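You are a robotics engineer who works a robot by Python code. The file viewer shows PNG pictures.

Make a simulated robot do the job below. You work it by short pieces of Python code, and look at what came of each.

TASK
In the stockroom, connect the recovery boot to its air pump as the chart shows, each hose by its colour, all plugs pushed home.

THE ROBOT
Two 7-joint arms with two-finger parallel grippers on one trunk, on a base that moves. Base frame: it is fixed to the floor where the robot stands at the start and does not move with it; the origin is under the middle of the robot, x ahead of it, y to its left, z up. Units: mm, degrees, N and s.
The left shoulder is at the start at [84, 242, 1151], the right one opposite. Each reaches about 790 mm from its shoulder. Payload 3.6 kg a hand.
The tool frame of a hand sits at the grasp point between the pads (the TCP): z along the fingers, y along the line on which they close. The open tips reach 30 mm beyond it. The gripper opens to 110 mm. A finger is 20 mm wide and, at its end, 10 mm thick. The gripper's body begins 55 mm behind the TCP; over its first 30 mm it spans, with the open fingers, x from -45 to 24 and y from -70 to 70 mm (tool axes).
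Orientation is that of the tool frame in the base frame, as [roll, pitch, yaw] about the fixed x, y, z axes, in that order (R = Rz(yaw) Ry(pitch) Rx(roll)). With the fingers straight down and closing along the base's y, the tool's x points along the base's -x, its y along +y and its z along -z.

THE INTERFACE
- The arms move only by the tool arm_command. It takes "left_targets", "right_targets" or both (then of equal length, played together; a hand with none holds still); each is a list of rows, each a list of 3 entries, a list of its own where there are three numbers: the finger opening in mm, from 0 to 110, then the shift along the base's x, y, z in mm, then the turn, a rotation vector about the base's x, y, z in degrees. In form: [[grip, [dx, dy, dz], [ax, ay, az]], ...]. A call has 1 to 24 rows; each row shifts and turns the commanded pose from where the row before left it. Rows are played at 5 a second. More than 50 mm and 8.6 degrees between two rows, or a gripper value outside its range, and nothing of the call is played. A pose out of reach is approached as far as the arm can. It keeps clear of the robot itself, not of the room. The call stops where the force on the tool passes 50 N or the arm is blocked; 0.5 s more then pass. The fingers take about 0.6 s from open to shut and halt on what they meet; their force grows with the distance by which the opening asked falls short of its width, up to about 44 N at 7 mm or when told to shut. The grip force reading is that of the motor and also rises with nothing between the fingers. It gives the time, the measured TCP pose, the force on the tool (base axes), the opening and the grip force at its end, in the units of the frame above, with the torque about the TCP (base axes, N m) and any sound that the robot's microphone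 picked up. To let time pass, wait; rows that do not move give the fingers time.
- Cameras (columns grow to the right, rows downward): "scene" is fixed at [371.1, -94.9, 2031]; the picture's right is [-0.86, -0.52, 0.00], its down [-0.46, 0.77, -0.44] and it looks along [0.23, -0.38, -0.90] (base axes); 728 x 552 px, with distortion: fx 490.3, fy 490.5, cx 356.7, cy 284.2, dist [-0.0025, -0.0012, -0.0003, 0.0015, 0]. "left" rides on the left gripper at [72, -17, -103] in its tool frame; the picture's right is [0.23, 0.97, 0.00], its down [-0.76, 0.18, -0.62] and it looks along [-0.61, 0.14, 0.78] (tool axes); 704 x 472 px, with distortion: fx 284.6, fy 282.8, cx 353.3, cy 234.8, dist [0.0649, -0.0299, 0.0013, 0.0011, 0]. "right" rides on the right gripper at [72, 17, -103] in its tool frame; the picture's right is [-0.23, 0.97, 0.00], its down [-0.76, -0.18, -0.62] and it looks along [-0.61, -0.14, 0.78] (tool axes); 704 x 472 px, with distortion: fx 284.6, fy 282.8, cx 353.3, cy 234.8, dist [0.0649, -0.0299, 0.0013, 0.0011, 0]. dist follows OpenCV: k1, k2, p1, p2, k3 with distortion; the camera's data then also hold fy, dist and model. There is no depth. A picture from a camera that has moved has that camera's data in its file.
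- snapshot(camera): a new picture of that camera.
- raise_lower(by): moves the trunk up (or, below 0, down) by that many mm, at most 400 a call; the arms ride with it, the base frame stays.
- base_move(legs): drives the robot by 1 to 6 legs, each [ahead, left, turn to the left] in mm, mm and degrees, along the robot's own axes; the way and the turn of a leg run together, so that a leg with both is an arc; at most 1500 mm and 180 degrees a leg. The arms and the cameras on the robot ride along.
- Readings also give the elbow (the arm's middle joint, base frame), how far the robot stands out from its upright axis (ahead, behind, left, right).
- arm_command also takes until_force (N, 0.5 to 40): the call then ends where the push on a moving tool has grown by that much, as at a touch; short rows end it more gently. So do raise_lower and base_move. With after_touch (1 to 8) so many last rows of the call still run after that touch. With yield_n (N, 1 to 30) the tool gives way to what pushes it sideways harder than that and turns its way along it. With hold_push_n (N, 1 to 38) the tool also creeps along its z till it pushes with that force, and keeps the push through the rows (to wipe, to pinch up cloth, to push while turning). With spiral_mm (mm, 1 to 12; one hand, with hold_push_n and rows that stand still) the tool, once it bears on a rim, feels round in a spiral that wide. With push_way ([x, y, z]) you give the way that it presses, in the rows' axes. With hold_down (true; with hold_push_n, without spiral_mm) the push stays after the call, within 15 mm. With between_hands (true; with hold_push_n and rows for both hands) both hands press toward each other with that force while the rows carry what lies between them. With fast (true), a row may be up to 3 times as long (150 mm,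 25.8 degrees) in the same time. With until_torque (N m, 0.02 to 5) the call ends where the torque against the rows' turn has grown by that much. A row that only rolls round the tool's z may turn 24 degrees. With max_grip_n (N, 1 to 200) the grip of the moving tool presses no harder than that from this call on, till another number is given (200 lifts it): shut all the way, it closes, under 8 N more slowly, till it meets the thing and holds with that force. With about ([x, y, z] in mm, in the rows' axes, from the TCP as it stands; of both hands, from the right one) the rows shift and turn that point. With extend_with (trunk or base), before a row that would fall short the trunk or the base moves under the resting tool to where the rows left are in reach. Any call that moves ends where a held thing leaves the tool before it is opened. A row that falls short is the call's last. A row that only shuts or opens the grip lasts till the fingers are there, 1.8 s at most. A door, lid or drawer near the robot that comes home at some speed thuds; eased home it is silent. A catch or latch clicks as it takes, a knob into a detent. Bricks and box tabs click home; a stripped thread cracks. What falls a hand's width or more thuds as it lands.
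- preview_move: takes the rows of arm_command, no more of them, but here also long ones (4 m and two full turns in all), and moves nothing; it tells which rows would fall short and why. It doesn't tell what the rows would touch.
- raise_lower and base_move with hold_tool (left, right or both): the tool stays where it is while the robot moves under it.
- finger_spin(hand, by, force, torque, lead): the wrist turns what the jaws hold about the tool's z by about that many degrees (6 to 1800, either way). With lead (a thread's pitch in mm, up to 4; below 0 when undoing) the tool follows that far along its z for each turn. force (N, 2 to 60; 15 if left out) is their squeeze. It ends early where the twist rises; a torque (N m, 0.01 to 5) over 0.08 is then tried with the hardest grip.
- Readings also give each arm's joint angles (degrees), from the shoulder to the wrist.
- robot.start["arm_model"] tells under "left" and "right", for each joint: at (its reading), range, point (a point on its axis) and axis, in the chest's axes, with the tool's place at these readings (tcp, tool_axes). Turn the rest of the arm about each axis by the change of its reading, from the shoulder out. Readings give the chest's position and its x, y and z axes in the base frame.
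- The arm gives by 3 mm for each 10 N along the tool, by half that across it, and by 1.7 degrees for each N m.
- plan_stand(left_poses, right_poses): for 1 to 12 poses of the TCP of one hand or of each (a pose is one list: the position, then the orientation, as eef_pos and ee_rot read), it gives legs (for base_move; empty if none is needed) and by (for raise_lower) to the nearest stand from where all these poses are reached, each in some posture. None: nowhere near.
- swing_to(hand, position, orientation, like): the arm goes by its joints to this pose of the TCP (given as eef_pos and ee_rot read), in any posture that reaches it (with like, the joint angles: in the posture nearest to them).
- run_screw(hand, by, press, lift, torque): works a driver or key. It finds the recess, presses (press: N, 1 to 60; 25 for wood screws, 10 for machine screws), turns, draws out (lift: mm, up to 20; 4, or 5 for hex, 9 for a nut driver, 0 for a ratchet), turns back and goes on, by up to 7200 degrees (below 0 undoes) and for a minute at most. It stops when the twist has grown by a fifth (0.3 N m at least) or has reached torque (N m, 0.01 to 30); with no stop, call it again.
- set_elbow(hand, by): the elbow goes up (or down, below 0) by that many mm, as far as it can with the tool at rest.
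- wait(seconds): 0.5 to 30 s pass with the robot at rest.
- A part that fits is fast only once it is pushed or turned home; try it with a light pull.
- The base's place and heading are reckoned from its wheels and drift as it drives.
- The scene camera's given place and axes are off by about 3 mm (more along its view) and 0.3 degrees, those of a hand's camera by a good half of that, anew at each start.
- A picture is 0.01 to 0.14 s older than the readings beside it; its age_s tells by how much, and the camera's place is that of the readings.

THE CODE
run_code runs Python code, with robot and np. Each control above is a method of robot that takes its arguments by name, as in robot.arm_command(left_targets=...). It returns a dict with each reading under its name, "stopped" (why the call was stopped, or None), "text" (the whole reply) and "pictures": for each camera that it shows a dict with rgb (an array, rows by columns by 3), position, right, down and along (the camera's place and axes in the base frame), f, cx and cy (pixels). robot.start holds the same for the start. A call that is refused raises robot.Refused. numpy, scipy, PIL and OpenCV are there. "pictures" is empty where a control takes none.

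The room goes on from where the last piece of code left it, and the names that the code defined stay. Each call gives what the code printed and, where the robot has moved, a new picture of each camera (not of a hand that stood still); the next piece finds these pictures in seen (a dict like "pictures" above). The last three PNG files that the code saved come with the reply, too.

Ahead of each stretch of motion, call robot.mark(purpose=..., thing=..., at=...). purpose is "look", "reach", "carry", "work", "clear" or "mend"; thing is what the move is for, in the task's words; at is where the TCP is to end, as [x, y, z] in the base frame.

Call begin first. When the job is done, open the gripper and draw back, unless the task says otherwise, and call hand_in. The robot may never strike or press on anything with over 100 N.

Request:
begin()

```text
The code runs in /workdir/runs/start0.
t: 0.0
left_eef_pos: [412.0, -30.3, 1114.6]
left_ee_rot: [-180.0, 0.0, -180.0]
left_force: [-0.4, 1.0, -0.7]
left_wrist_torque: [-0.03, 0.0, -0.01]
left_grip_width: 109.7
left_gripper_force: 0.0
left_joint angles: [126.6, 8.0, -91.3, 94.3, -99.5, 110.2, -129.5]
left_elbow: [362.0, 253.2, 1289.7]
right_eef_pos: [91.9, -598.4, 1040.0]
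right_ee_rot: [-180.0, 0.1, -180.0]
right_force: [0.0, 0.4, -0.1]
right_wrist_torque: [-0.04, -0.01, -0.04]
right_grip_width: 110.0
right_gripper_force: 0.0
right_joint angles: [103.7, 33.8, 74.7, 116.8, 37.2, 125.3, -15.9]
right_elbow: [325.9, -438.1, 1171.9]
trunk travel left (down, up): [-268.0, 495.0]
robot x, y, heading: [1.0, 2.0, -0.0]
stands out: [470.0, 270.0, 312.0, 668.0]
chest position: [64.3, 0.1, 1154.8]
chest axes: [[0.984, 0.0, -0.1782], [0.0, 1.0, 0.0002], [0.1782, -0.0002, 0.984]]
at 0 s; pictures: scene, right, left
```

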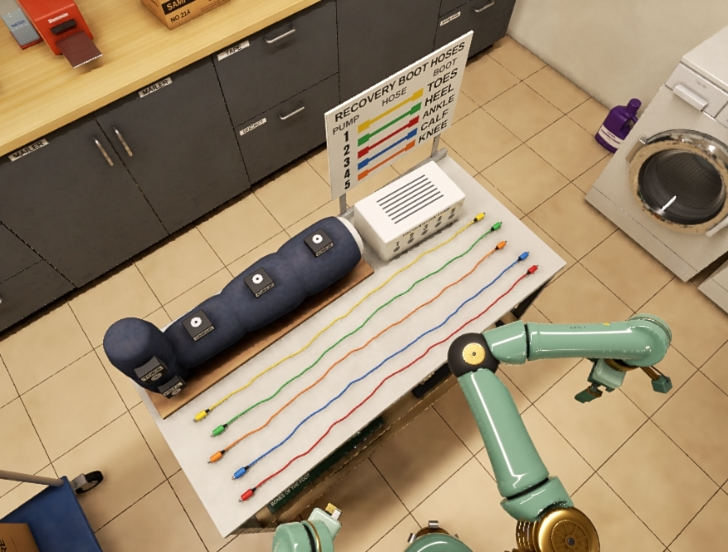

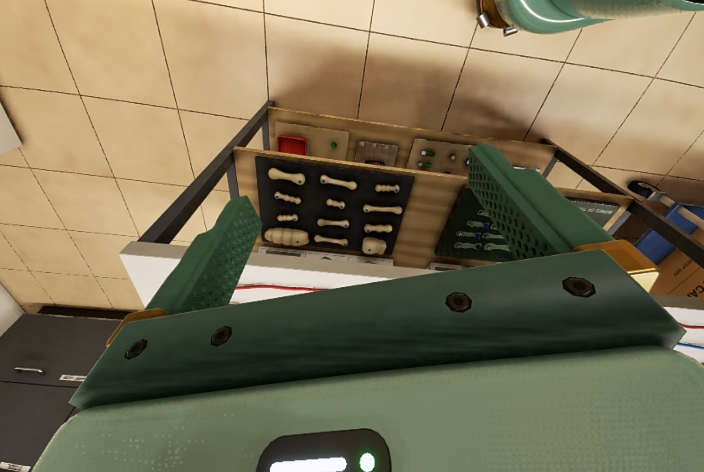

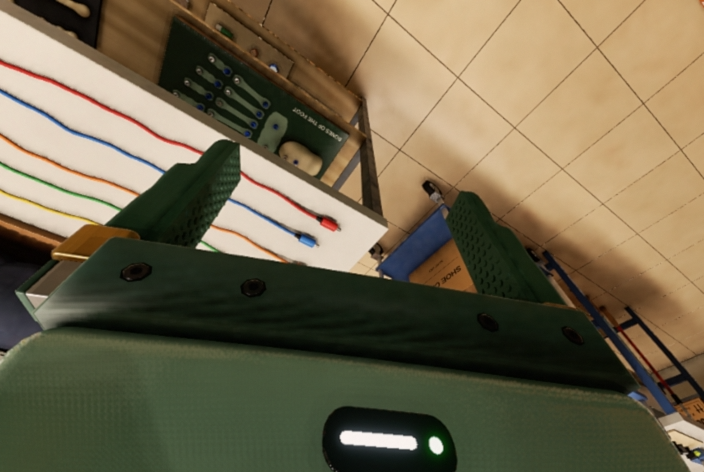

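```python
from PIL import Image
import cv2
print(robot.start.keys())
P=robot.start['pictures']
for k,v in P.items():
    print(k,{a:b for a,b in v.items() if a!='rgb'})
im=P['scene']['rgb']
def crop(im,box,s,name):
    x0,y0,x1,y1=box
    c=cv2.resize(im[y0:y1,x0:x1],None,fx=s,fy=s,interpolation=cv2.INTER_CUBIC)
    Image.fromarray(c).save(name)
crop(im,(310,20,560,290),4,'a.png')
crop(im,(90,200,380,520),4,'b.png')
print(robot.start['arm_model'])
```

```text
dict_keys(['stopped', 'text', 't', 'left_eef_pos', 'left_ee_rot', 'left_force', 'left_wrist_torque', 'left_grip_width', 'left_gripper_force', 'left_joint angles', 'left_elbow', 'right_eef_pos', 'right_ee_rot', 'right_force', 'right_wrist_torque', 'right_grip_width', 'right_gripper_force', 'right_joint angles', 'right_elbow', 'trunk travel left (down, up)', 'robot x, y, heading', 'stands out', 'chest position', 'chest axes', 'pictures', 'arm_model'])
scene {'position': array([ 371.1,  -94.9, 2031. ]), 'right': array([-0.8565, -0.5161,  0.    ]), 'down': array([-0.4635,  0.7693, -0.4398]), 'along': array([ 0.227 , -0.3767, -0.8981]), 'f': 490.3, 'cx': 356.7, 'cy': 284.2, 'fy': 490.5, 'dist': array([-0.0025, -0.0012, -0.0003,  0.0015,  0.    ]), 'model': 'radial', 'age_s': 0.031}
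right {'position': array([  19.8, -580.5, 1144.2]), 'right': array([ 2.275e-01,  9.737e-01, -2.000e-04]), 'down': array([ 0.7613, -0.1778,  0.6236]), 'along': array([ 0.6072, -0.142 , -0.7817]), 'f': 284.6, 'cx': 353.3, 'cy': 234.8, 'fy': 282.8, 'dist': array([ 0.0649, -0.0299,  0.0013,  0.0011,  0.    ]), 'model': 'radial', 'age_s': 0.017}
left {'position': array([ 338.8,  -46.4, 1218.5]), 'right': array([-2.279e-01,  9.737e-01, -7.000e-04]), 'down': array([0.7614, 0.1786, 0.6233]), 'along': array([ 0.607 ,  0.1415, -0.782 ]), 'f': 284.6, 'cx': 353.3, 'cy': 234.8, 'fy': 282.8, 'dist': array([ 0.0649, -0.0299,  0.0013,  0.0011,  0.    ]), 'model': 'radial', 'age_s': 0.031}
{'left': {'at': [126.57, 8.03, -91.29, 94.29, -99.47, 110.2, -129.55], 'range': [[-66.0, 170.0], [-23.0, 147.0], [-147.0, 147.0], [2.0, 144.0], [-164.0, 164.0], [-164.0, 164.0], [-172.0, 172.0]], 'point': [[19.4, 173.9, 0.1], [19.4, 242.0, 0.1], [93.8, 255.1, 55.4], [271.1, 256.7, 186.2], [300.6, 166.7, 205.5], [313.4, -28.7, 209.6], [323.2, -28.7, 155.5]], 'axis': [[0.0, -1.0, 0.0002], [-0.5961, 0.0002, 0.8029], [-0.795, -0.1398, -0.5903], [0.5935, 0.0221, -0.8046], [-0.0657, 0.9976, -0.0211], [0.5678, 0.5517, 0.611], [-0.1782, 0.0003, 0.984]], 'slides': [False, False, False, False, False, False, False], 'tcp': [347.3, -28.7, 22.6], 'tool_axes': [[-0.984, -0.0003, -0.1782], [-0.0002, 1.0, -0.0004], [0.1782, -0.0003, -0.984]]}, 'right': {'at': [103.7, 33.84, 74.71, 116.78, 37.25, 125.32, -15.85], 'range': [[-66.0, 170.0], [-23.0, 147.0], [-147.0, 147.0], [2.0, 144.0], [-164.0, 164.0], [-164.0, 164.0], [-172.0, 172.0]], 'point': [[19.4, -173.4, 0.2], [19.4, -241.4, 0.2], [94.9, -293.6, 18.7], [254.1, -438.5, 65.5], [185.8, -506.4, 74.8], [12.5, -597.3, 79.9], [22.3, -597.3, 25.8]], 'axis': [[0.0, -1.0,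 0.0002], [0.2373, -0.0002, -0.9714], [0.8069, -0.5568, 0.1972], [0.0862, -0.2193, -0.9718], [-0.8853, -0.4644, 0.0263], [-0.1438, -0.8332, -0.534], [0.1781, -0.0004, -0.984]], 'slides': [False, False, False, False, False, False, False], 'tcp': [46.3, -597.4, -107.0], 'tool_axes': [[-0.984, 0.0001, -0.1781], [0.0002, 1.0, -0.0004], [0.1781, -0.0004, -0.984]]}}
at 0 s; pictures: a.png, b.png
```

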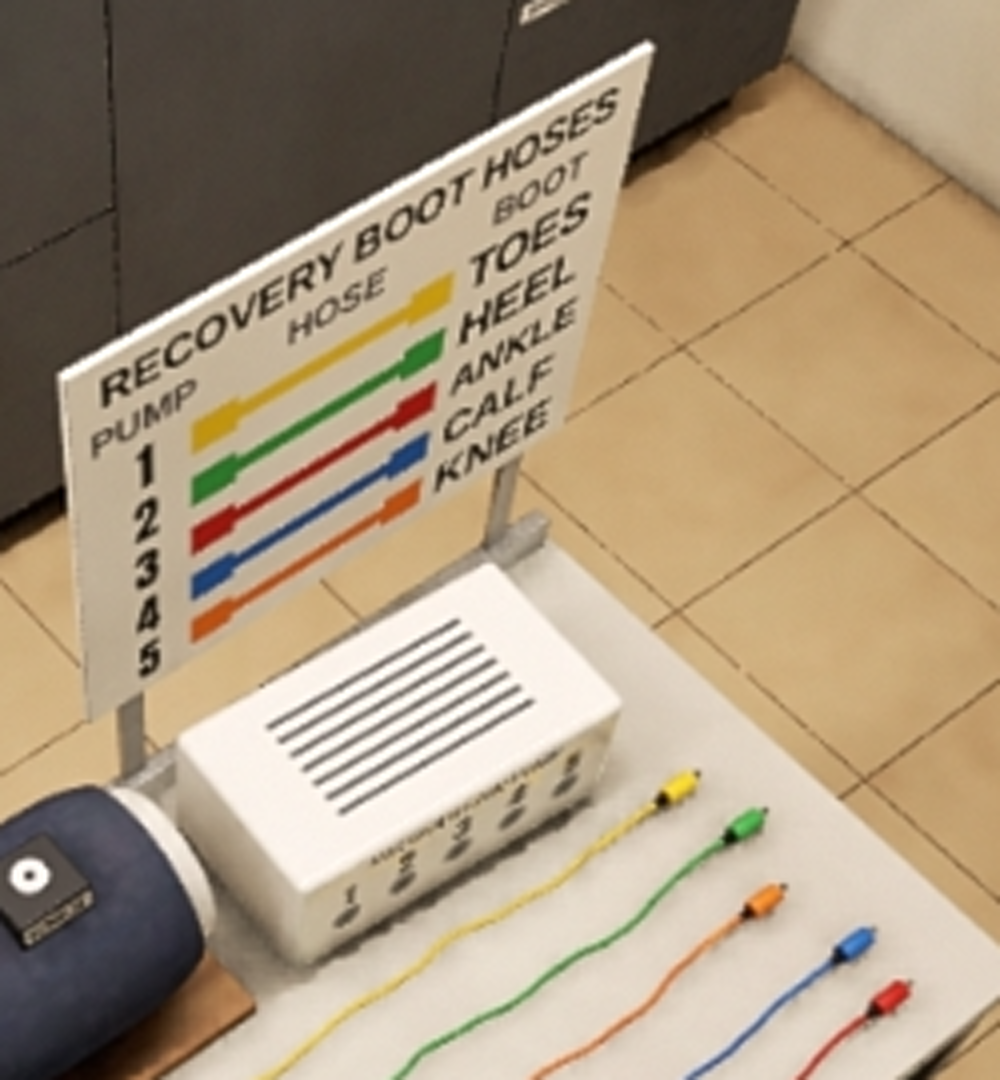

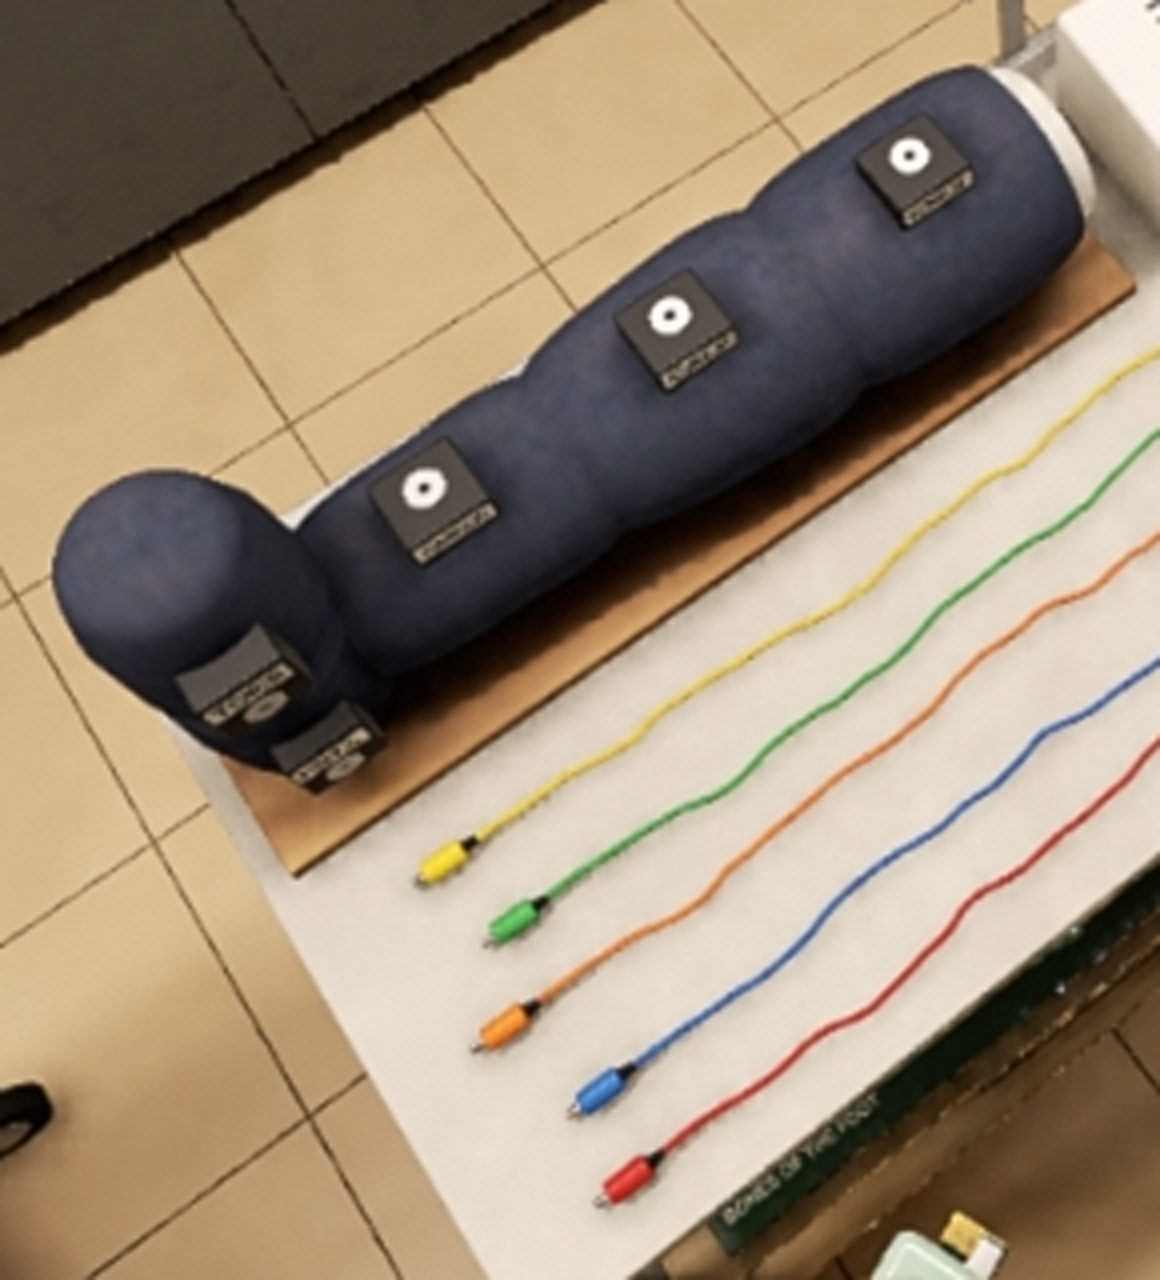

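```python
from scipy.spatial.transform import Rotation as Rot
def Kof(c): return np.array([[c['f'],0,c['cx']],[0,c['fy'],c['cy']],[0,0,1.]])
def ray(c,u,v):
    p=cv2.undistortPointsIter(np.array([[[u,v]]],float),Kof(c),np.array(c['dist'],float),None,None,(3,100,1e-9))[0,0]
    d=p[0]*np.array(c['right'])+p[1]*np.array(c['down'])+np.array(c['along'])
    return np.array(c['position'],float),d/np.linalg.norm(d)
def proj(c,X):
    X=np.atleast_2d(np.array(X,float))-np.array(c['position'])
    Xc=np.stack([X@np.array(c['right']),X@np.array(c['down']),X@np.array(c['along'])],1)
    uv,_=cv2.projectPoints(Xc,np.zeros(3),np.zeros(3),Kof(c),np.array(c['dist'],float))
    return uv[:,0]
def onz(c,u,v,z):
    o,d=ray(c,u,v); return o+d*(z-o[2])/d[2]
def onplane(c,u,v,p,n):
    o,d=ray(c,u,v); n=np.array(n,float); return o+d*((np.array(p)-o)@n)/(d@n)
def tri(obs):
    A=np.zeros((3,3));b=np.zeros(3);R=[]
    for c,u,v in obs:
        o,d=ray(c,u,v);M=np.eye(3)-np.outer(d,d);A+=M;b+=M@o;R.append((o,M))
    X=np.linalg.solve(A,b)
    return X,[round(float(np.linalg.norm(M@(X-o))),1) for o,M in R]
np.set_printoptions(precision=1,suppress=True)
S0=P['scene'];L0=P['left'];R0=P['right']
print(tri([(S0,247,495),(L0,328,222)]))
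print(tri([(S0,240,473),(L0,306,239)]))
print('corner',tri([(S0,223,537),(L0,388,227)]))
print('corner',tri([(S0,566,264),(R0,121,253)]))
crop(L0['rgb'],(200,150,420,300),5,'a.png')
crop(R0['rgb'],(90,200,320,330),5,'b.png')
```

```text
(array([610. , -21.7, 848.2]), [3.3, 3.3])
(array([649.4, -51. , 853.4]), [3.7, 3.7])
corner (array([607.6,  77. , 833.5]), [0.5, 0.5])
corner (array([ 208.8, -943.8,  848.4]), [4.2, 4.2])
at 0 s; pictures: a.png, b.png
```

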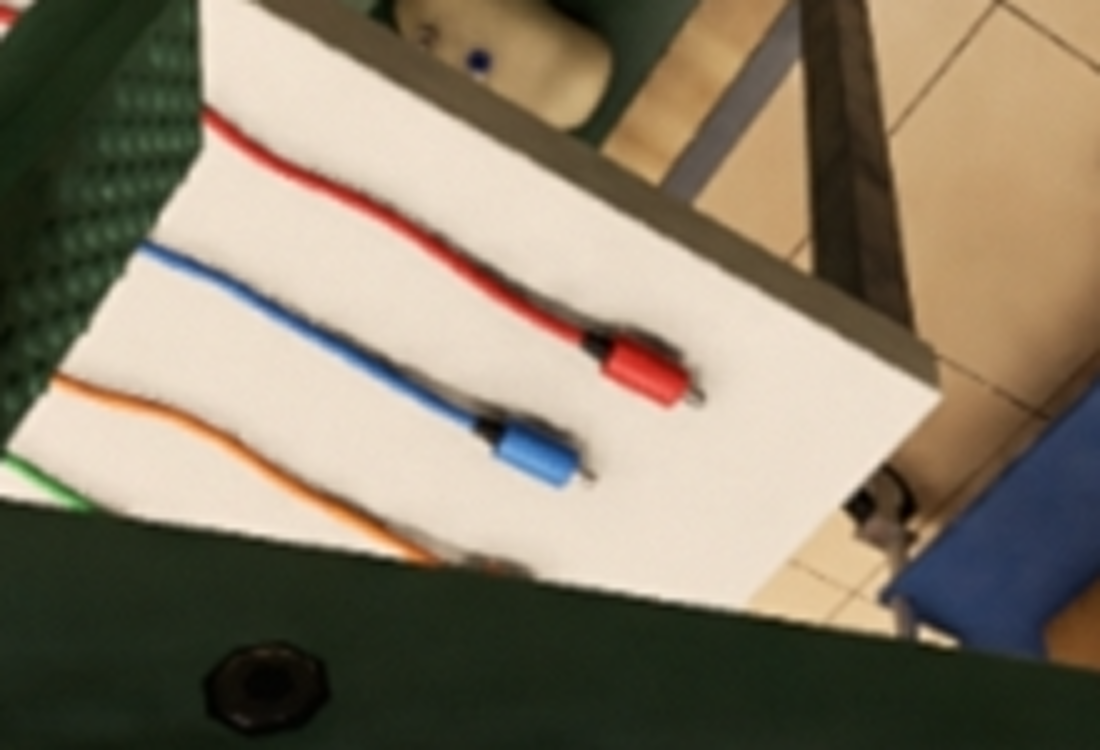

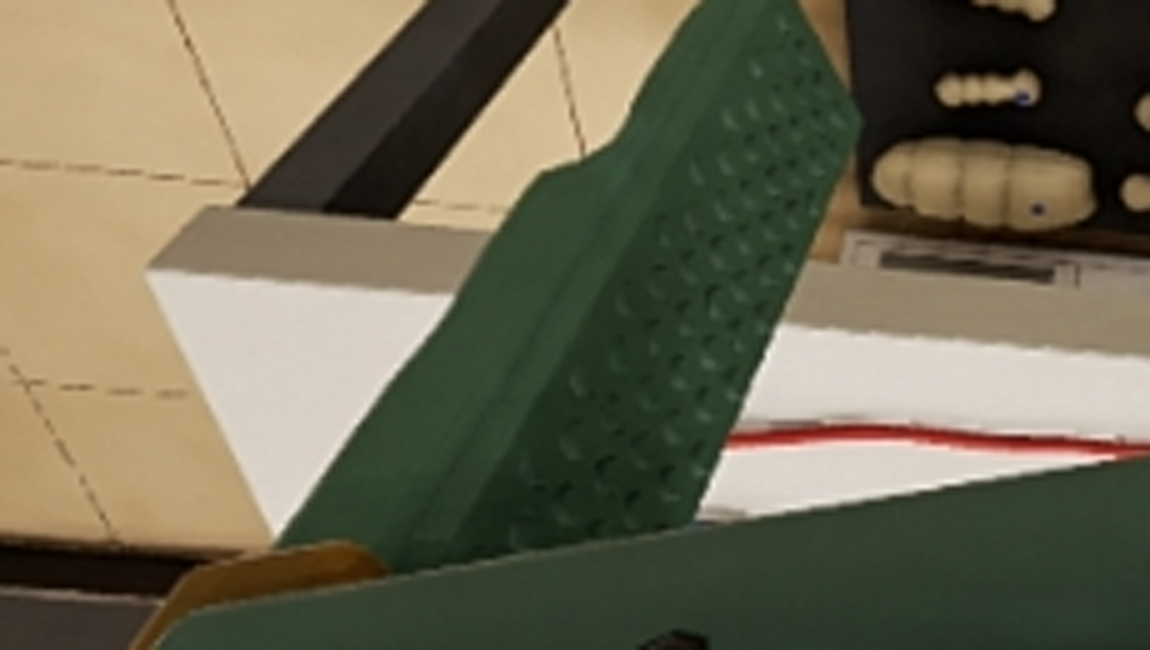

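```python
ZT=838
def s(u,v,z=ZT): return onz(S0,u,v,z)
A=s(223,537);B=s(566,264);C=s(447,155)
print(A,B,C,np.linalg.norm(A-B),np.linalg.norm(B-C))
e=(B-A)/np.linalg.norm(B-A);print(e,np.degrees(np.arctan2(e[1],e[0])),(C-B)@e)
# table frame: u along the front edge to the right, w away from the robot
U=e.copy();W=np.array([-U[1],U[0],0]);print(W)
def uw(X): return np.array([(X-A)@U,(X-A)@W,X[2]])
for n,(a,b) in dict(yel=((200.5,415.5),(479.5,217)),grn=((218,430),(496,226.5)),org=((216,456.5),(501,245.5)),blu=((240,473),(523.5,256)),red=((247,495),(532.5,269.5))).items():
    print(n,s(*a,ZT+7),uw(s(*a,ZT+7)),s(*b,ZT+7),uw(s(*b,ZT+7)))
print('board',uw(s(164,418.5)),uw(s(374,272)))
print('pump base corner',uw(s(386.5,262)))
for z in (920,930,940,950,960):
    print(z,'pump top',uw(s(386.5,243,z)),uw(s(465.5,196,z)),uw(s(432,161,z)),uw(s(354.5,205,z)))
for z in (960,980,1000,1020):
    print(z,'sockets',uw(s(196,322,z)),uw(s(257.5,279,z)),uw(s(317.5,239,z)))
for k in ('left_eef_pos','right_eef_pos'): print(uw(np.array(robot.start[k])))
print('robot',uw(np.zeros(3)))
# top-down ortho view
def ortho(c,z,u0=-150,u1=1250,w0=-100,w1=700,sc=1):
    uu,ww=np.meshgrid(np.arange(u0,u1,1/sc),np.arange(w1,w0,-1/sc))
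    X=A[None,None]+uu[...,None]*U+ww[...,None]*W;X[...,2]=z
    uv=proj(c,X.reshape(-1,3)).reshape(*uu.shape,2).astype(np.float32)
    return cv2.remap(c['rgb'],uv[...,0],uv[...,1],cv2.INTER_CUBIC)
Image.fromarray(ortho(S0,ZT)).save('a.png')
```

```text
[606.5  76.9 838. ] [ 209.7 -946.7  838. ] [  663.1 -1123.    838. ] 1097.748568180082 486.4493026179789
[-0.4 -0.9  0. ] -111.19038425465828 0.49111368649808906
[ 0.9 -0.4  0. ]
yel [ 810.3 -101.4  845. ] [ 92.6 254.4 845. ] [ 478.9 -959.9  845. ] [1012.8  255.8  845. ]
grn [753.6 -96.4 845. ] [108.4 199.8 845. ] [ 424.9 -954.6  845. ] [1027.4  203.5  845. ]
org [720.7 -47.  845. ] [ 74.2 151.2 845. ] [ 387.2 -904.   845. ] [993.8 150.1 845. ]
blu [651.8 -47.  845. ] [ 99.1  87.  845. ] [ 320.3 -905.   845. ] [1019.   88.  845.]
red [610.7 -18.2 845. ] [ 87.1  38.3 845. ] [ 282.9 -878.3  845. ] [1007.5   43.5  845. ]
board [ 18.8 304.1 838. ] [663.1 305.  838. ]
pump base corner [710.  308.2 838. ]
920 pump top [714.  320.3 920. ] [982.1 303.5 920. ] [990.7 452.2 920. ] [721.2 467.6 920. ]
930 pump top [709.8 316.  930. ] [975.5 299.3 930. ] [983.9 446.8 930. ] [717.  461.9 930. ]
940 pump top [705.6 311.7 940. ] [968.8 295.2 940. ] [977.2 441.3 940. ] [712.7 456.3 940. ]
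950 pump top [701.4 307.4 950. ] [962.2 291.  950. ] [970.5 435.8 950. ] [708.4 450.7 950. ]
960 pump top [697.2 303.1 960. ] [955.6 286.9 960. ] [963.8 430.3 960. ] [704.1 445.1 960. ]
960 sockets [207.4 410.2 960. ] [382.9 417.1 960. ] [565.7 419.9 960. ]
980 sockets [208.1 399.6 980. ] [380.3 406.4 980. ] [559.7 409.1 980. ]
1000 sockets [ 208.8  389.  1000. ] [ 377.8  395.7 1000. ] [ 553.7  398.3 1000. ]
1020 sockets [ 209.5  378.4 1020. ] [ 375.2  385.  1020. ] [ 547.7  387.5 1020. ]
[ 170.2 -142.6 1114.6]
[ 815.6 -235.7 1040. ]
robot [ 290.9 -537.7    0. ]
at 0 s; pictures: a.png
```

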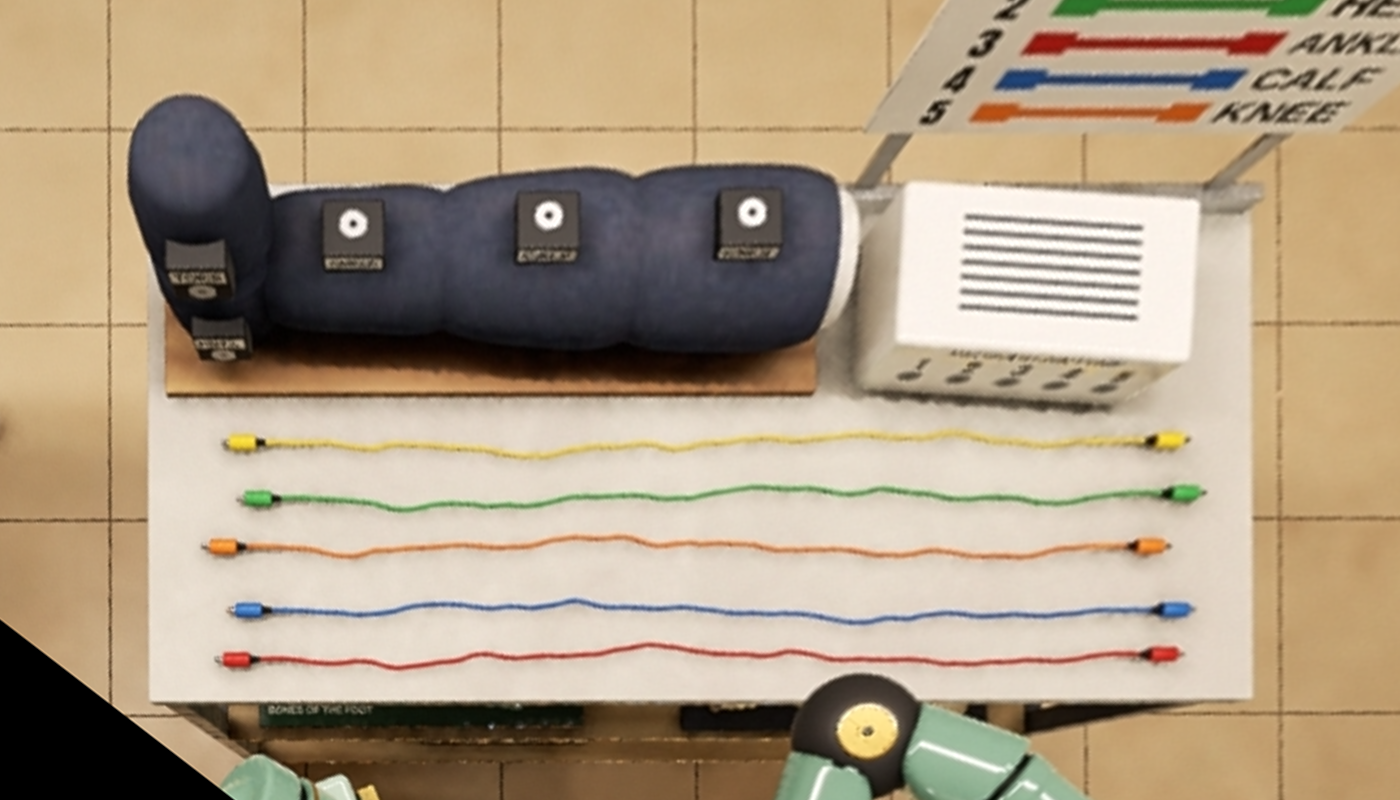

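```python
def snap(cam,n=1):
    ims=[]
    for i in range(n):
        r=robot.snapshot(camera=cam)
        c=r['pictures'][cam];ims.append(c['rgb'].astype(np.float32))
    c=dict(c);c['rgb']=np.clip(np.mean(ims,0)+.5,0,255).astype(np.uint8);return c
S0=snap('scene',8)
print(robot.snapshot(camera='scene')['text'])
Image.fromarray(ortho(S0,ZT,-50,750,280,620,2)).save('a.png')
Image.fromarray(ortho(S0,ZT,680,1100,200,540,3)).save('b.png')
crop(S0['rgb'],(250,470,630,552),4,'c.png')
print(tri([(S0,432,524),(R0,484,20)]))
```

```text
taken
(array([ 143.4, -230.8,  112.4]), [2.1, 2.1])
at 0 s; pictures: a.png, b.png, c.png
```

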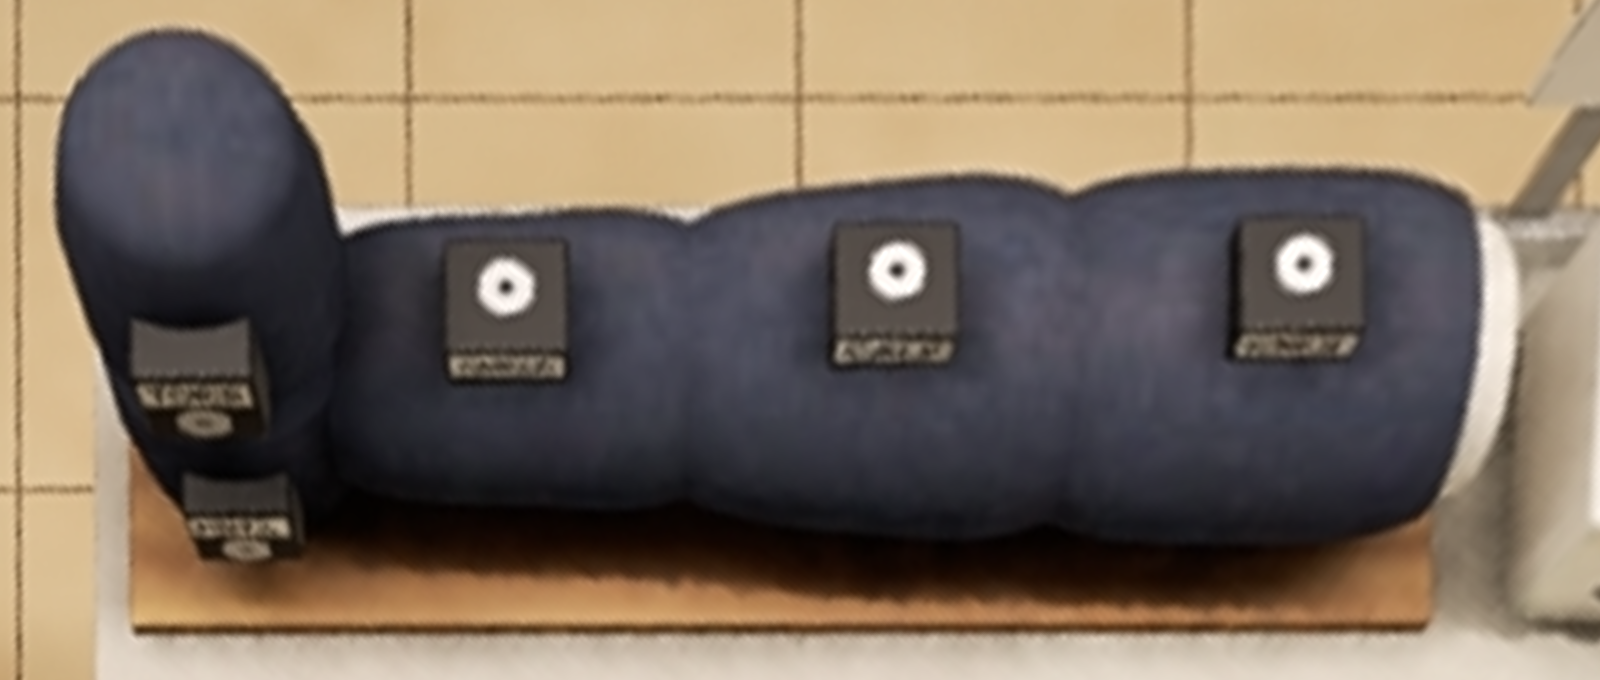

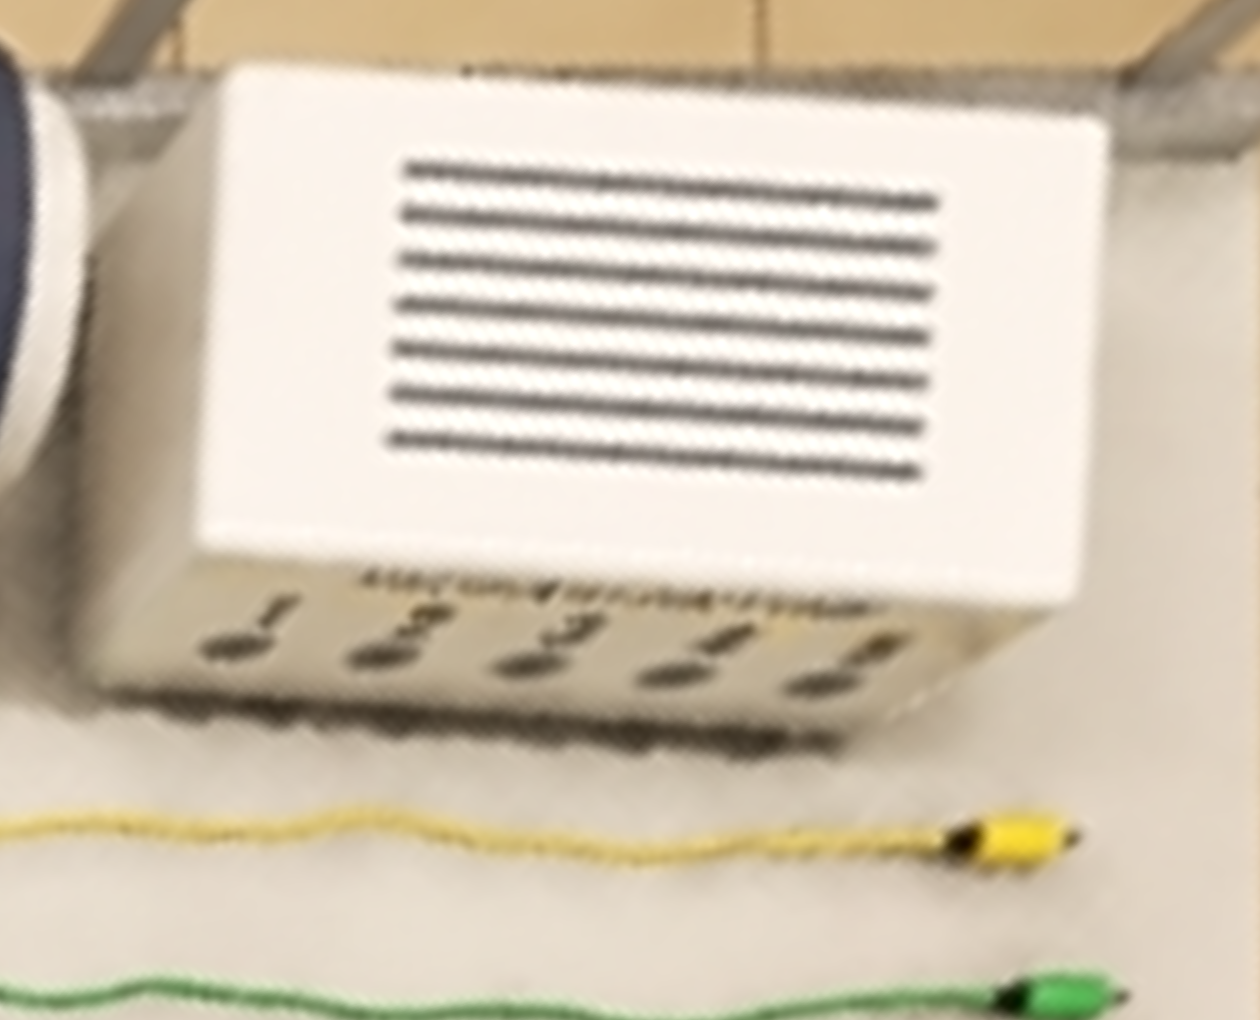

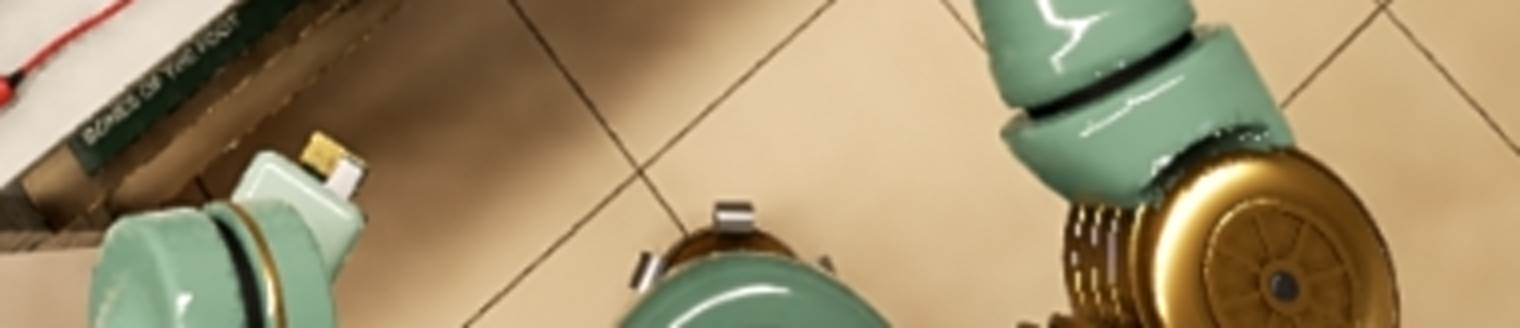

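```python
from scipy.optimize import least_squares
AM=robot.start['arm_model']
Z=np.array([0,0,1.])
def fk_chest(hand,q):
    m=AM[hand];R=np.eye(3);t=np.zeros(3);pts=[];axs=[]
    for i in range(7):
        p=np.array(m['point'][i]);a=np.array(m['axis'][i]);a=a/np.linalg.norm(a)
        pts.append(R@p+t);axs.append(R@a)
        Ri=Rot.from_rotvec(a*np.radians(q[i]-m['at'][i])).as_matrix()
        t=R@(p-Ri@p)+t;R=R@Ri
    return R@np.array(m['tcp'])+t,R@np.array(m['tool_axes']).T,np.array(pts),np.array(axs)
def fk(hand,q,ch):
    cp,cR=ch;p,R,pts,axs=fk_chest(hand,q)
    return cp+cR@p,cR@R,pts@cR.T+cp,axs@cR.T
def chest_of(r): return np.array(r['chest position']),np.array(r['chest axes']).T
CH0=chest_of(robot.start)
print(fk('left',robot.start['left_joint angles'],CH0)[:3])
def ik(hand,p,R,ch,q0,it=60,center=0.0):
    rg=np.array(AM[hand]['range']);q=np.array(q0,float);mid=rg.mean(1);half=(rg[:,1]-rg[:,0])/2
    for k in range(it):
        pp,RR,pts,axs=fk(hand,q,ch)
        e=np.r_[(p-pp)/300,Rot.from_matrix(R@RR.T).as_rotvec()]
        J=np.r_[np.cross(axs,pp-pts).T/300,axs.T]
        Jp=J.T@np.linalg.inv(J@J.T+1e-4*np.eye(6))
        dq=Jp@e
        if center and k<it-8:
            g=-((q-mid)/half)**3
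            dq+=center*(np.eye(7)-Jp@J)@g
        dq*=min(1,0.35/max(1e-9,np.abs(dq).max()))
        q=np.clip(q+np.degrees(dq),rg[:,0],rg[:,1])
        if not center and np.linalg.norm(e)<1e-4: break
    return q,np.linalg.norm(e),np.min(np.minimum(q-rg[:,0],rg[:,1]-q))
def T(u,w,z): X=A+u*U+w*W;X[2]=z;return X
def Rtool(d,n,a):
    # d: pin direction; n: unit vector across the plug toward the hand; a: tilt
    a=np.radians(a);z=-n*np.cos(a)+d*np.sin(a);x=-d*np.cos(a)-n*np.sin(a)
    return np.stack([x,np.cross(z,x),z],1)
def hd(deg): return W*np.cos(np.radians(deg))-U*np.sin(np.radians(deg))  # heading, left positive
def chest_at(u,w,yaw=0,dz=0):
    h=np.arctan2(W[1],W[0])+np.radians(yaw);Rz=Rot.from_euler('z',h).as_matrix()
    return T(u,w,0)+Rz@CH0[0]+Z*dz,Rz@CH0[1]
def keyposes(a):
    K={}
    K['L']=[('pickY',T(92,254,845),Rtool(-U,Z,a)),('pickR',T(87,38,845),Rtool(-U,Z,a)),('toes',T(82,305,1020),Rtool(W,Z,a)),('heel',T(82,305,898),Rtool(W,Z,a)),
            ('ankle',T(208,400,995),Rtool(-Z,-hd(-20),a)),('calf',T(380,400,1005),Rtool(-Z,-hd(-30),a)),('knee',T(555,400,1010),Rtool(-Z,-hd(-45),a))]
    K['R']=[('pickY',T(1013,256,845),Rtool(U,Z,a)),('pickR',T(1007,43,845),Rtool(U,Z,a)),('p1',T(745,295,880),Rtool(hd(-3.5),Z,a)),('p5',T(930,285,880),Rtool(hd(-3.5),Z,a))]
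    return K
rng=np.random.default_rng(0)
def sols(hand,p,R,ch,n=12):
    rg=np.array(AM[hand]['range']);out=[]
    for i in range(n):
        q,e,m=ik(hand,p,R,ch,rng.uniform(rg[:,0],rg[:,1]),it=70,center=.3)
        if e<2e-3 and not any(np.abs(q-o[0]).max()<15 for o in out): out.append((q,m))
    return sorted(out,key=lambda o:-o[1])
ch=chest_at(550,-350)
K=keyposes(30)
for h,hand in (('L','left'),('R','right')):
    for n,g,R in K[h]:
        print(hand,n)
        for q,m in sols(hand,g-22*R[:,2],R,ch)[:4]: print('    ',q.round(),round(m),uw(fk(hand,q,ch)[2][3]).round())
```

```text
(array([ 410. ,  -28.7, 1115.2]), array([[-1., -0.,  0.],
       [-0.,  1.,  0.],
       [-0.,  0., -1.]]), array([[  83.4,  174. , 1151.5],
       [  83.4,  242.1, 1151.5],
       [ 166.5,  255.1, 1192.7],
       [ 364.2,  256.6, 1289.9],
       [ 396.6,  166.6, 1303.6],
       [ 409.8,  -28.8, 1305.2],
       [ 409.9,  -28.8, 1250.2]]))
left pickY
     [ 102.   38. -121.   61. -130.   92.  -88.] 26 [ 137.   -4. 1144.]
     [ 68. -11.  49.  61. -39. -99.  85.] 12 [ 344.    6. 1001.]
     [  99.  -15.  114.   61.   35.   58. -135.] 8 [ 365.   41. 1132.]
     [  75.  -15.   66.   61.   70.   87. -153.] 8 [ 365.   18. 1032.]
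left pickR
     [ 30. -12.  32. 121.  83. 134. 165.] 7 [ 355. -141.  868.]
     [  34.  -18.   39.  121.  -10. -123.   72.] 5 [ 386. -122.  885.]
     [  92.   76. -106.  121. -162.  115.  -78.] 2 [  12. -165. 1129.]
left toes
     [  79.   53.  -42.   72.   94. -101.   39.] 63 [  69.  -70. 1098.]
     [  68.   36.   -7.   72.   78. -123.   37.] 41 [ 126.  -37. 1041.]
     [-47. 126.  45.  72. 124. -59.  27.] 19 [  67.  -88. 1242.]
     [  93.   -6.   68.   72.  -13. -113.  -21.] 17 [ 314.   45. 1124.]
left heel
     [ 67.  55. -48.  71.  86. -79.  32.] 69 [  67.  -89. 1059.]
     [ 92.  -8.  90.  71. 100.  87.  86.] 15 [ 325.   43. 1106.]
     [-60. 128.  40.  71. 118. -39.  22.] 6 [  73.  -65. 1201.]
     [  69.   56.  -52.   71. -137.   77.  168.] 4 [  64.  -90. 1066.]
left ankle
     [  87.   52.  -77.   71. -105.   34.  -12.] 59 [  81.  -55. 1107.]
     [ 85. -14.  74.  71.  14. -95. 133.] 9 [ 359.   34. 1077.]
     [ 99. -15.  99.  71.  -6. -87. 115.] 8 [ 363.   42. 1143.]
     [-62. 134.  47.  71. 144.  -9. 152.] 4 [  99.  -39. 1203.]
left calf
     [  91.   38.  -81.   76. -119.   36.    4.] 45 [ 138.   -6. 1111.]
     [ 68. -22.  38.  76. 154.  95. -83.] 1 [ 408.   -4. 1013.]
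     [ 68. -22.  38.  76.  31. -95. 154.] 1 [ 408.   -4. 1013.]
left knee
     [ 98.  16. -93.  59. -94.  30. -12.] 39 [ 250.   41. 1138.]
     [ 67. -16.   3.  59.  47. -80. 166.] 6 [ 390.    2. 1013.]
right pickY
     [ 102.   38. -121.   60. -129.   92.  -89.] 26 [ 962.   -4. 1143.]
     [  63.   -3.   33.   60.  -20. -109.   94.] 20 [789.  -4. 981.]
     [  58.    7.   12.   60.  104.  122. -154.] 18 [838. -18. 966.]
     [ 69. -10.  50.  60. -41. -98.  85.] 13 [ 759.    8. 1004.]
right pickR
     [  34.  -18.   38.  120.  -10. -123.   73.] 5 [ 711. -122.  886.]
     [  95.   74. -108.  120. -161.  115.  -77.] 3 [1084. -156. 1132.]
right p1
     [ 70.  32. -61.  90.  71. -98.  82.] 54 [ 935.  -19. 1024.]
     [ 107.   33. -117.   90. -132.   64. -124.] 30 [ 937.   10. 1173.]
     [ 47. -19.  11.  90. 121. 113. 135.] 4 [697. -65. 931.]
right p5
     [ 65.  54. -54.  88.  78. -82.  56.] 56 [1029.  -90. 1049.]
     [  45.   26.   -4.   88.   60. -111.   42.] 49 [924. -81. 937.]
     [ 101.   57. -107.   88. -126.   58. -151.] 21 [1038.  -74. 1145.]
     [ 63. -17.  51.  88. 116. 108. 102.] 6 [723. -12. 981.]
at 0 s; pictures: none, as the robot has not moved
```

```python
def toolcam(hand):
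    sg=1 if hand=='right' else -1
    c=dict(P[hand]);r=robot.start
    R=Rot.from_euler('xyz',r[hand+'_ee_rot'],degrees=True).as_matrix();p=np.array(r[hand+'_eef_pos'])
    c['position']=R.T@(c['position']-p)
    for k in ('right','down','along'): c[k]=R.T@c[k]
    return c
TC={h:toolcam(h) for h in ('left','right')}
c=TC['right'];print(c['position'],np.round(c['along']*100))
for uv in [(602,250),(686,333),(70,402),(128,322)]:
    print(uv,'z=-55',onz(c,*uv,-55),'x=24',onplane(c,*uv,[24,0,0],[1,0,0]))
for uv in [(471,146),(468,178),(490,143),(545,255)]: print(uv,onplane(c,*uv,[0,55,0],[0,1,0]))
for uv in [(247,196),(262,224),(232,199),(229,302),(180,310)]: print(uv,onplane(c,*uv,[0,-55,0],[0,1,0]))
crop(R0['rgb'],(420,120,704,350),4,'a.png')
crop(R0['rgb'],(50,180,300,420),4,'b.png')
def roll(n,d,deg): return Rot.from_rotvec(d*np.radians(deg)).apply(n)
def keyposes():
    K={}
    K['left']=[('pickY',T(92,254,845),Rtool(-U,Z,35)),('pickR',T(87,38,845),Rtool(-U,Z,25)),('toes',T(82,305,1020),Rtool(W,roll(Z,W,-20),35)),('heel',T(82,305,898),Rtool(W,roll(Z,W,-45),30)),
            ('ankle',T(208,400,995),Rtool(-Z,-hd(-20),25)),('calf',T(380,400,1005),Rtool(-Z,-hd(-30),25)),('knee',T(555,400,1010),Rtool(-Z,-hd(-45),25))]
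    K['right']=[('pickY',T(1013,256,845),Rtool(U,Z,5)),('pickR',T(1007,43,845),Rtool(U,Z,20)),('p1',T(745,295,875),Rtool(hd(-3.5),Z,5)),('p5',T(930,285,875),Rtool(hd(-3.5),Z,20))]
    return K
K=keyposes();print(uw(A+roll(Z,W,-45)))
for (u,w) in ((550,-350),(550,-400),(500,-380)):
    ch=chest_at(u,w);print('stand',u,w)
    for hand in K:
        for n,g,R in K[hand]:
            q,e,m=ik(hand,g-22*R[:,2],R,ch,[102,38,-110,70,-130,92,-88],it=100,center=.3)
            print('  ',hand,n,q.round(),round(e,3),round(m),uw(fk(hand,q,ch)[2][3]).round())
```

```text
[  71.9   17.9 -104.3] [-61. -14.  78.]
(602, 250) z=-55 [ 17.  62. -55.] x=24 [ 24.   56.4 -61.3]
(686, 333) z=-55 [-23.7  94.6 -55. ] x=24 [ 24.   56.4 -79.6]
(70, 402) z=-55 [ -22.9 -118.6  -55. ] x=24 [ 24.  -51.1 -79.4]
(128, 322) z=-55 [ 17.5 -60.2 -55. ] x=24 [ 24.  -50.8 -60.9]
(471, 146) [16.5 55.  12.6]
(468, 178) [-0.1 55.  15.4]
(490, 143) [25.3 55.  -6.9]
(545, 255) [ 10.2  55.  -47.8]
(247, 196) [  8.3 -55.   27.8]
(262, 224) [-10.5 -55.   27.5]
(232, 199) [ 15.  -55.   13.9]
(229, 302) [-11.  -55.  -27.4]
(180, 310) [  8.6 -55.  -45.5]
[ -0.7   0.  838.7]
stand 550 -350
   left pickY [ 102.   35. -125.   62. -132.   94.  -86.] 0.0 22 [ 147.    2. 1145.]
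   left pickR [  85.   79.  -95.  120. -158.  112.  -80.] 0.0 6 [   8. -180. 1124.]
   left toes [ 101.   64.  -85.   67.  -94.   70. -172.] 0.392 0 [  40. -104. 1157.]
   left heel [  77.   47.  -55.   25.  -86.   89. -172.] 1.008 0 [  98.  -47. 1075.]
   left ankle [  83.   53.  -74.   73. -105.   28.  -10.] 0.0 59 [  77.  -62. 1095.]
   left calf [  85.   39.  -75.   78. -125.   33.    6.] 0.0 39 [ 134.  -14. 1089.]
   left knee [  92.   18.  -86.   62. -102.   27.  -10.] 0.0 41 [ 240.   37. 1112.]
   right pickY [  96.   44. -105.   50. -112.   90. -110.] 0.0 42 [ 989.  -24. 1128.]
   right pickR [  81.   80.  -89.  118. -152.  108.  -82.] 0.0 12 [1093. -186. 1123.]
   right p1 [ 103.   22. -111.   60. -105.   84. -164.] 0.0 8 [ 883.   33. 1157.]
   right p5 [ 102.   51. -108.   78. -115.   67. -165.] 0.0 7 [1018.  -51. 1151.]
stand 550 -400
   left pickY [  95.   22. -120.   31. -127.   91. -100.] 0.0 27 [ 213.  -21. 1109.]
   left pickR [  97.   71. -107.  109. -151.  107.  -80.] 0.0 13 [  23. -187. 1135.]
   left toes [ 102.   51.  -85.   45.  -91.   73. -172.] 0.574 0 [  83.  -99. 1160.]
   left heel [  91.   30.  -69.    2.  -82.   99. -172.] 1.034 0 [ 176.  -35. 1114.]
   left ankle [ 87.  41. -75.  52. -86.  29. -33.] 0.0 50 [ 123.  -69. 1099.]
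   left calf [ 91.  30. -82.  58. -99.  27. -13.] 0.0 53 [ 177.  -35. 1108.]
   left knee [ 92.   4. -77.  31. -79.  35. -48.] 0.0 27 [ 315.   -6. 1112.]
   right pickY [  96.   33. -109.   30. -103.   89. -120.] 0.041 28 [ 938.  -41. 1120.]
   right pickR [  93.   72. -102.  108. -146.  104.  -82.] 0.0 18 [1078. -193. 1131.]
   right p1 [  98.    7. -110.   25. -100.   89. -172.] 0.236 0 [ 800.   -4. 1129.]
   right p5 [ 101.   41. -109.   59. -105.   65. -172.] 0.048 0 [ 976.  -63. 1146.]
stand 500 -380
   left pickY [ 100.   25. -124.   50. -128.   95.  -88.] 0.0 23 [ 149.   -3. 1134.]
   left pickR [ 101.   67. -113.  117. -151.  110.  -70.] 0.0 13 [ -18. -149. 1142.]
   left toes [ 103.   58.  -89.   66.  -95.   66. -172.] 0.263 0 [  10. -105. 1163.]
   left heel [  77.   43.  -55.   30.  -86.   82. -172.] 0.857 0 [  63.  -65. 1070.]
   left ankle [  86.   44.  -77.   67. -112.   27.   -2.] 0.0 52 [  62.  -58. 1097.]
   left calf [  89.   29.  -81.   67. -123.   30.    9.] 0.0 41 [ 133.  -13. 1101.]
   left knee [ 93.   2. -83.  39. -87.  29. -30.] 0.0 25 [ 274.   14. 1114.]
   right pickY [  91.   25. -106.    2. -102.   94. -141.] 0.051 0 [ 849.   -8. 1094.]
   right pickR [  82.   79.  -89.  107. -148.  102.  -90.] 0.0 16 [1042. -213. 1124.]
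   right p1 [ 102.   20. -112.   45. -101.   85. -172.] 0.108 0 [ 825.    5. 1148.]
   right p5 [ 102.   48. -111.   61. -103.   64. -172.] 0.133 0 [ 953.  -66. 1149.]
at 0 s; pictures: a.png, b.png
```

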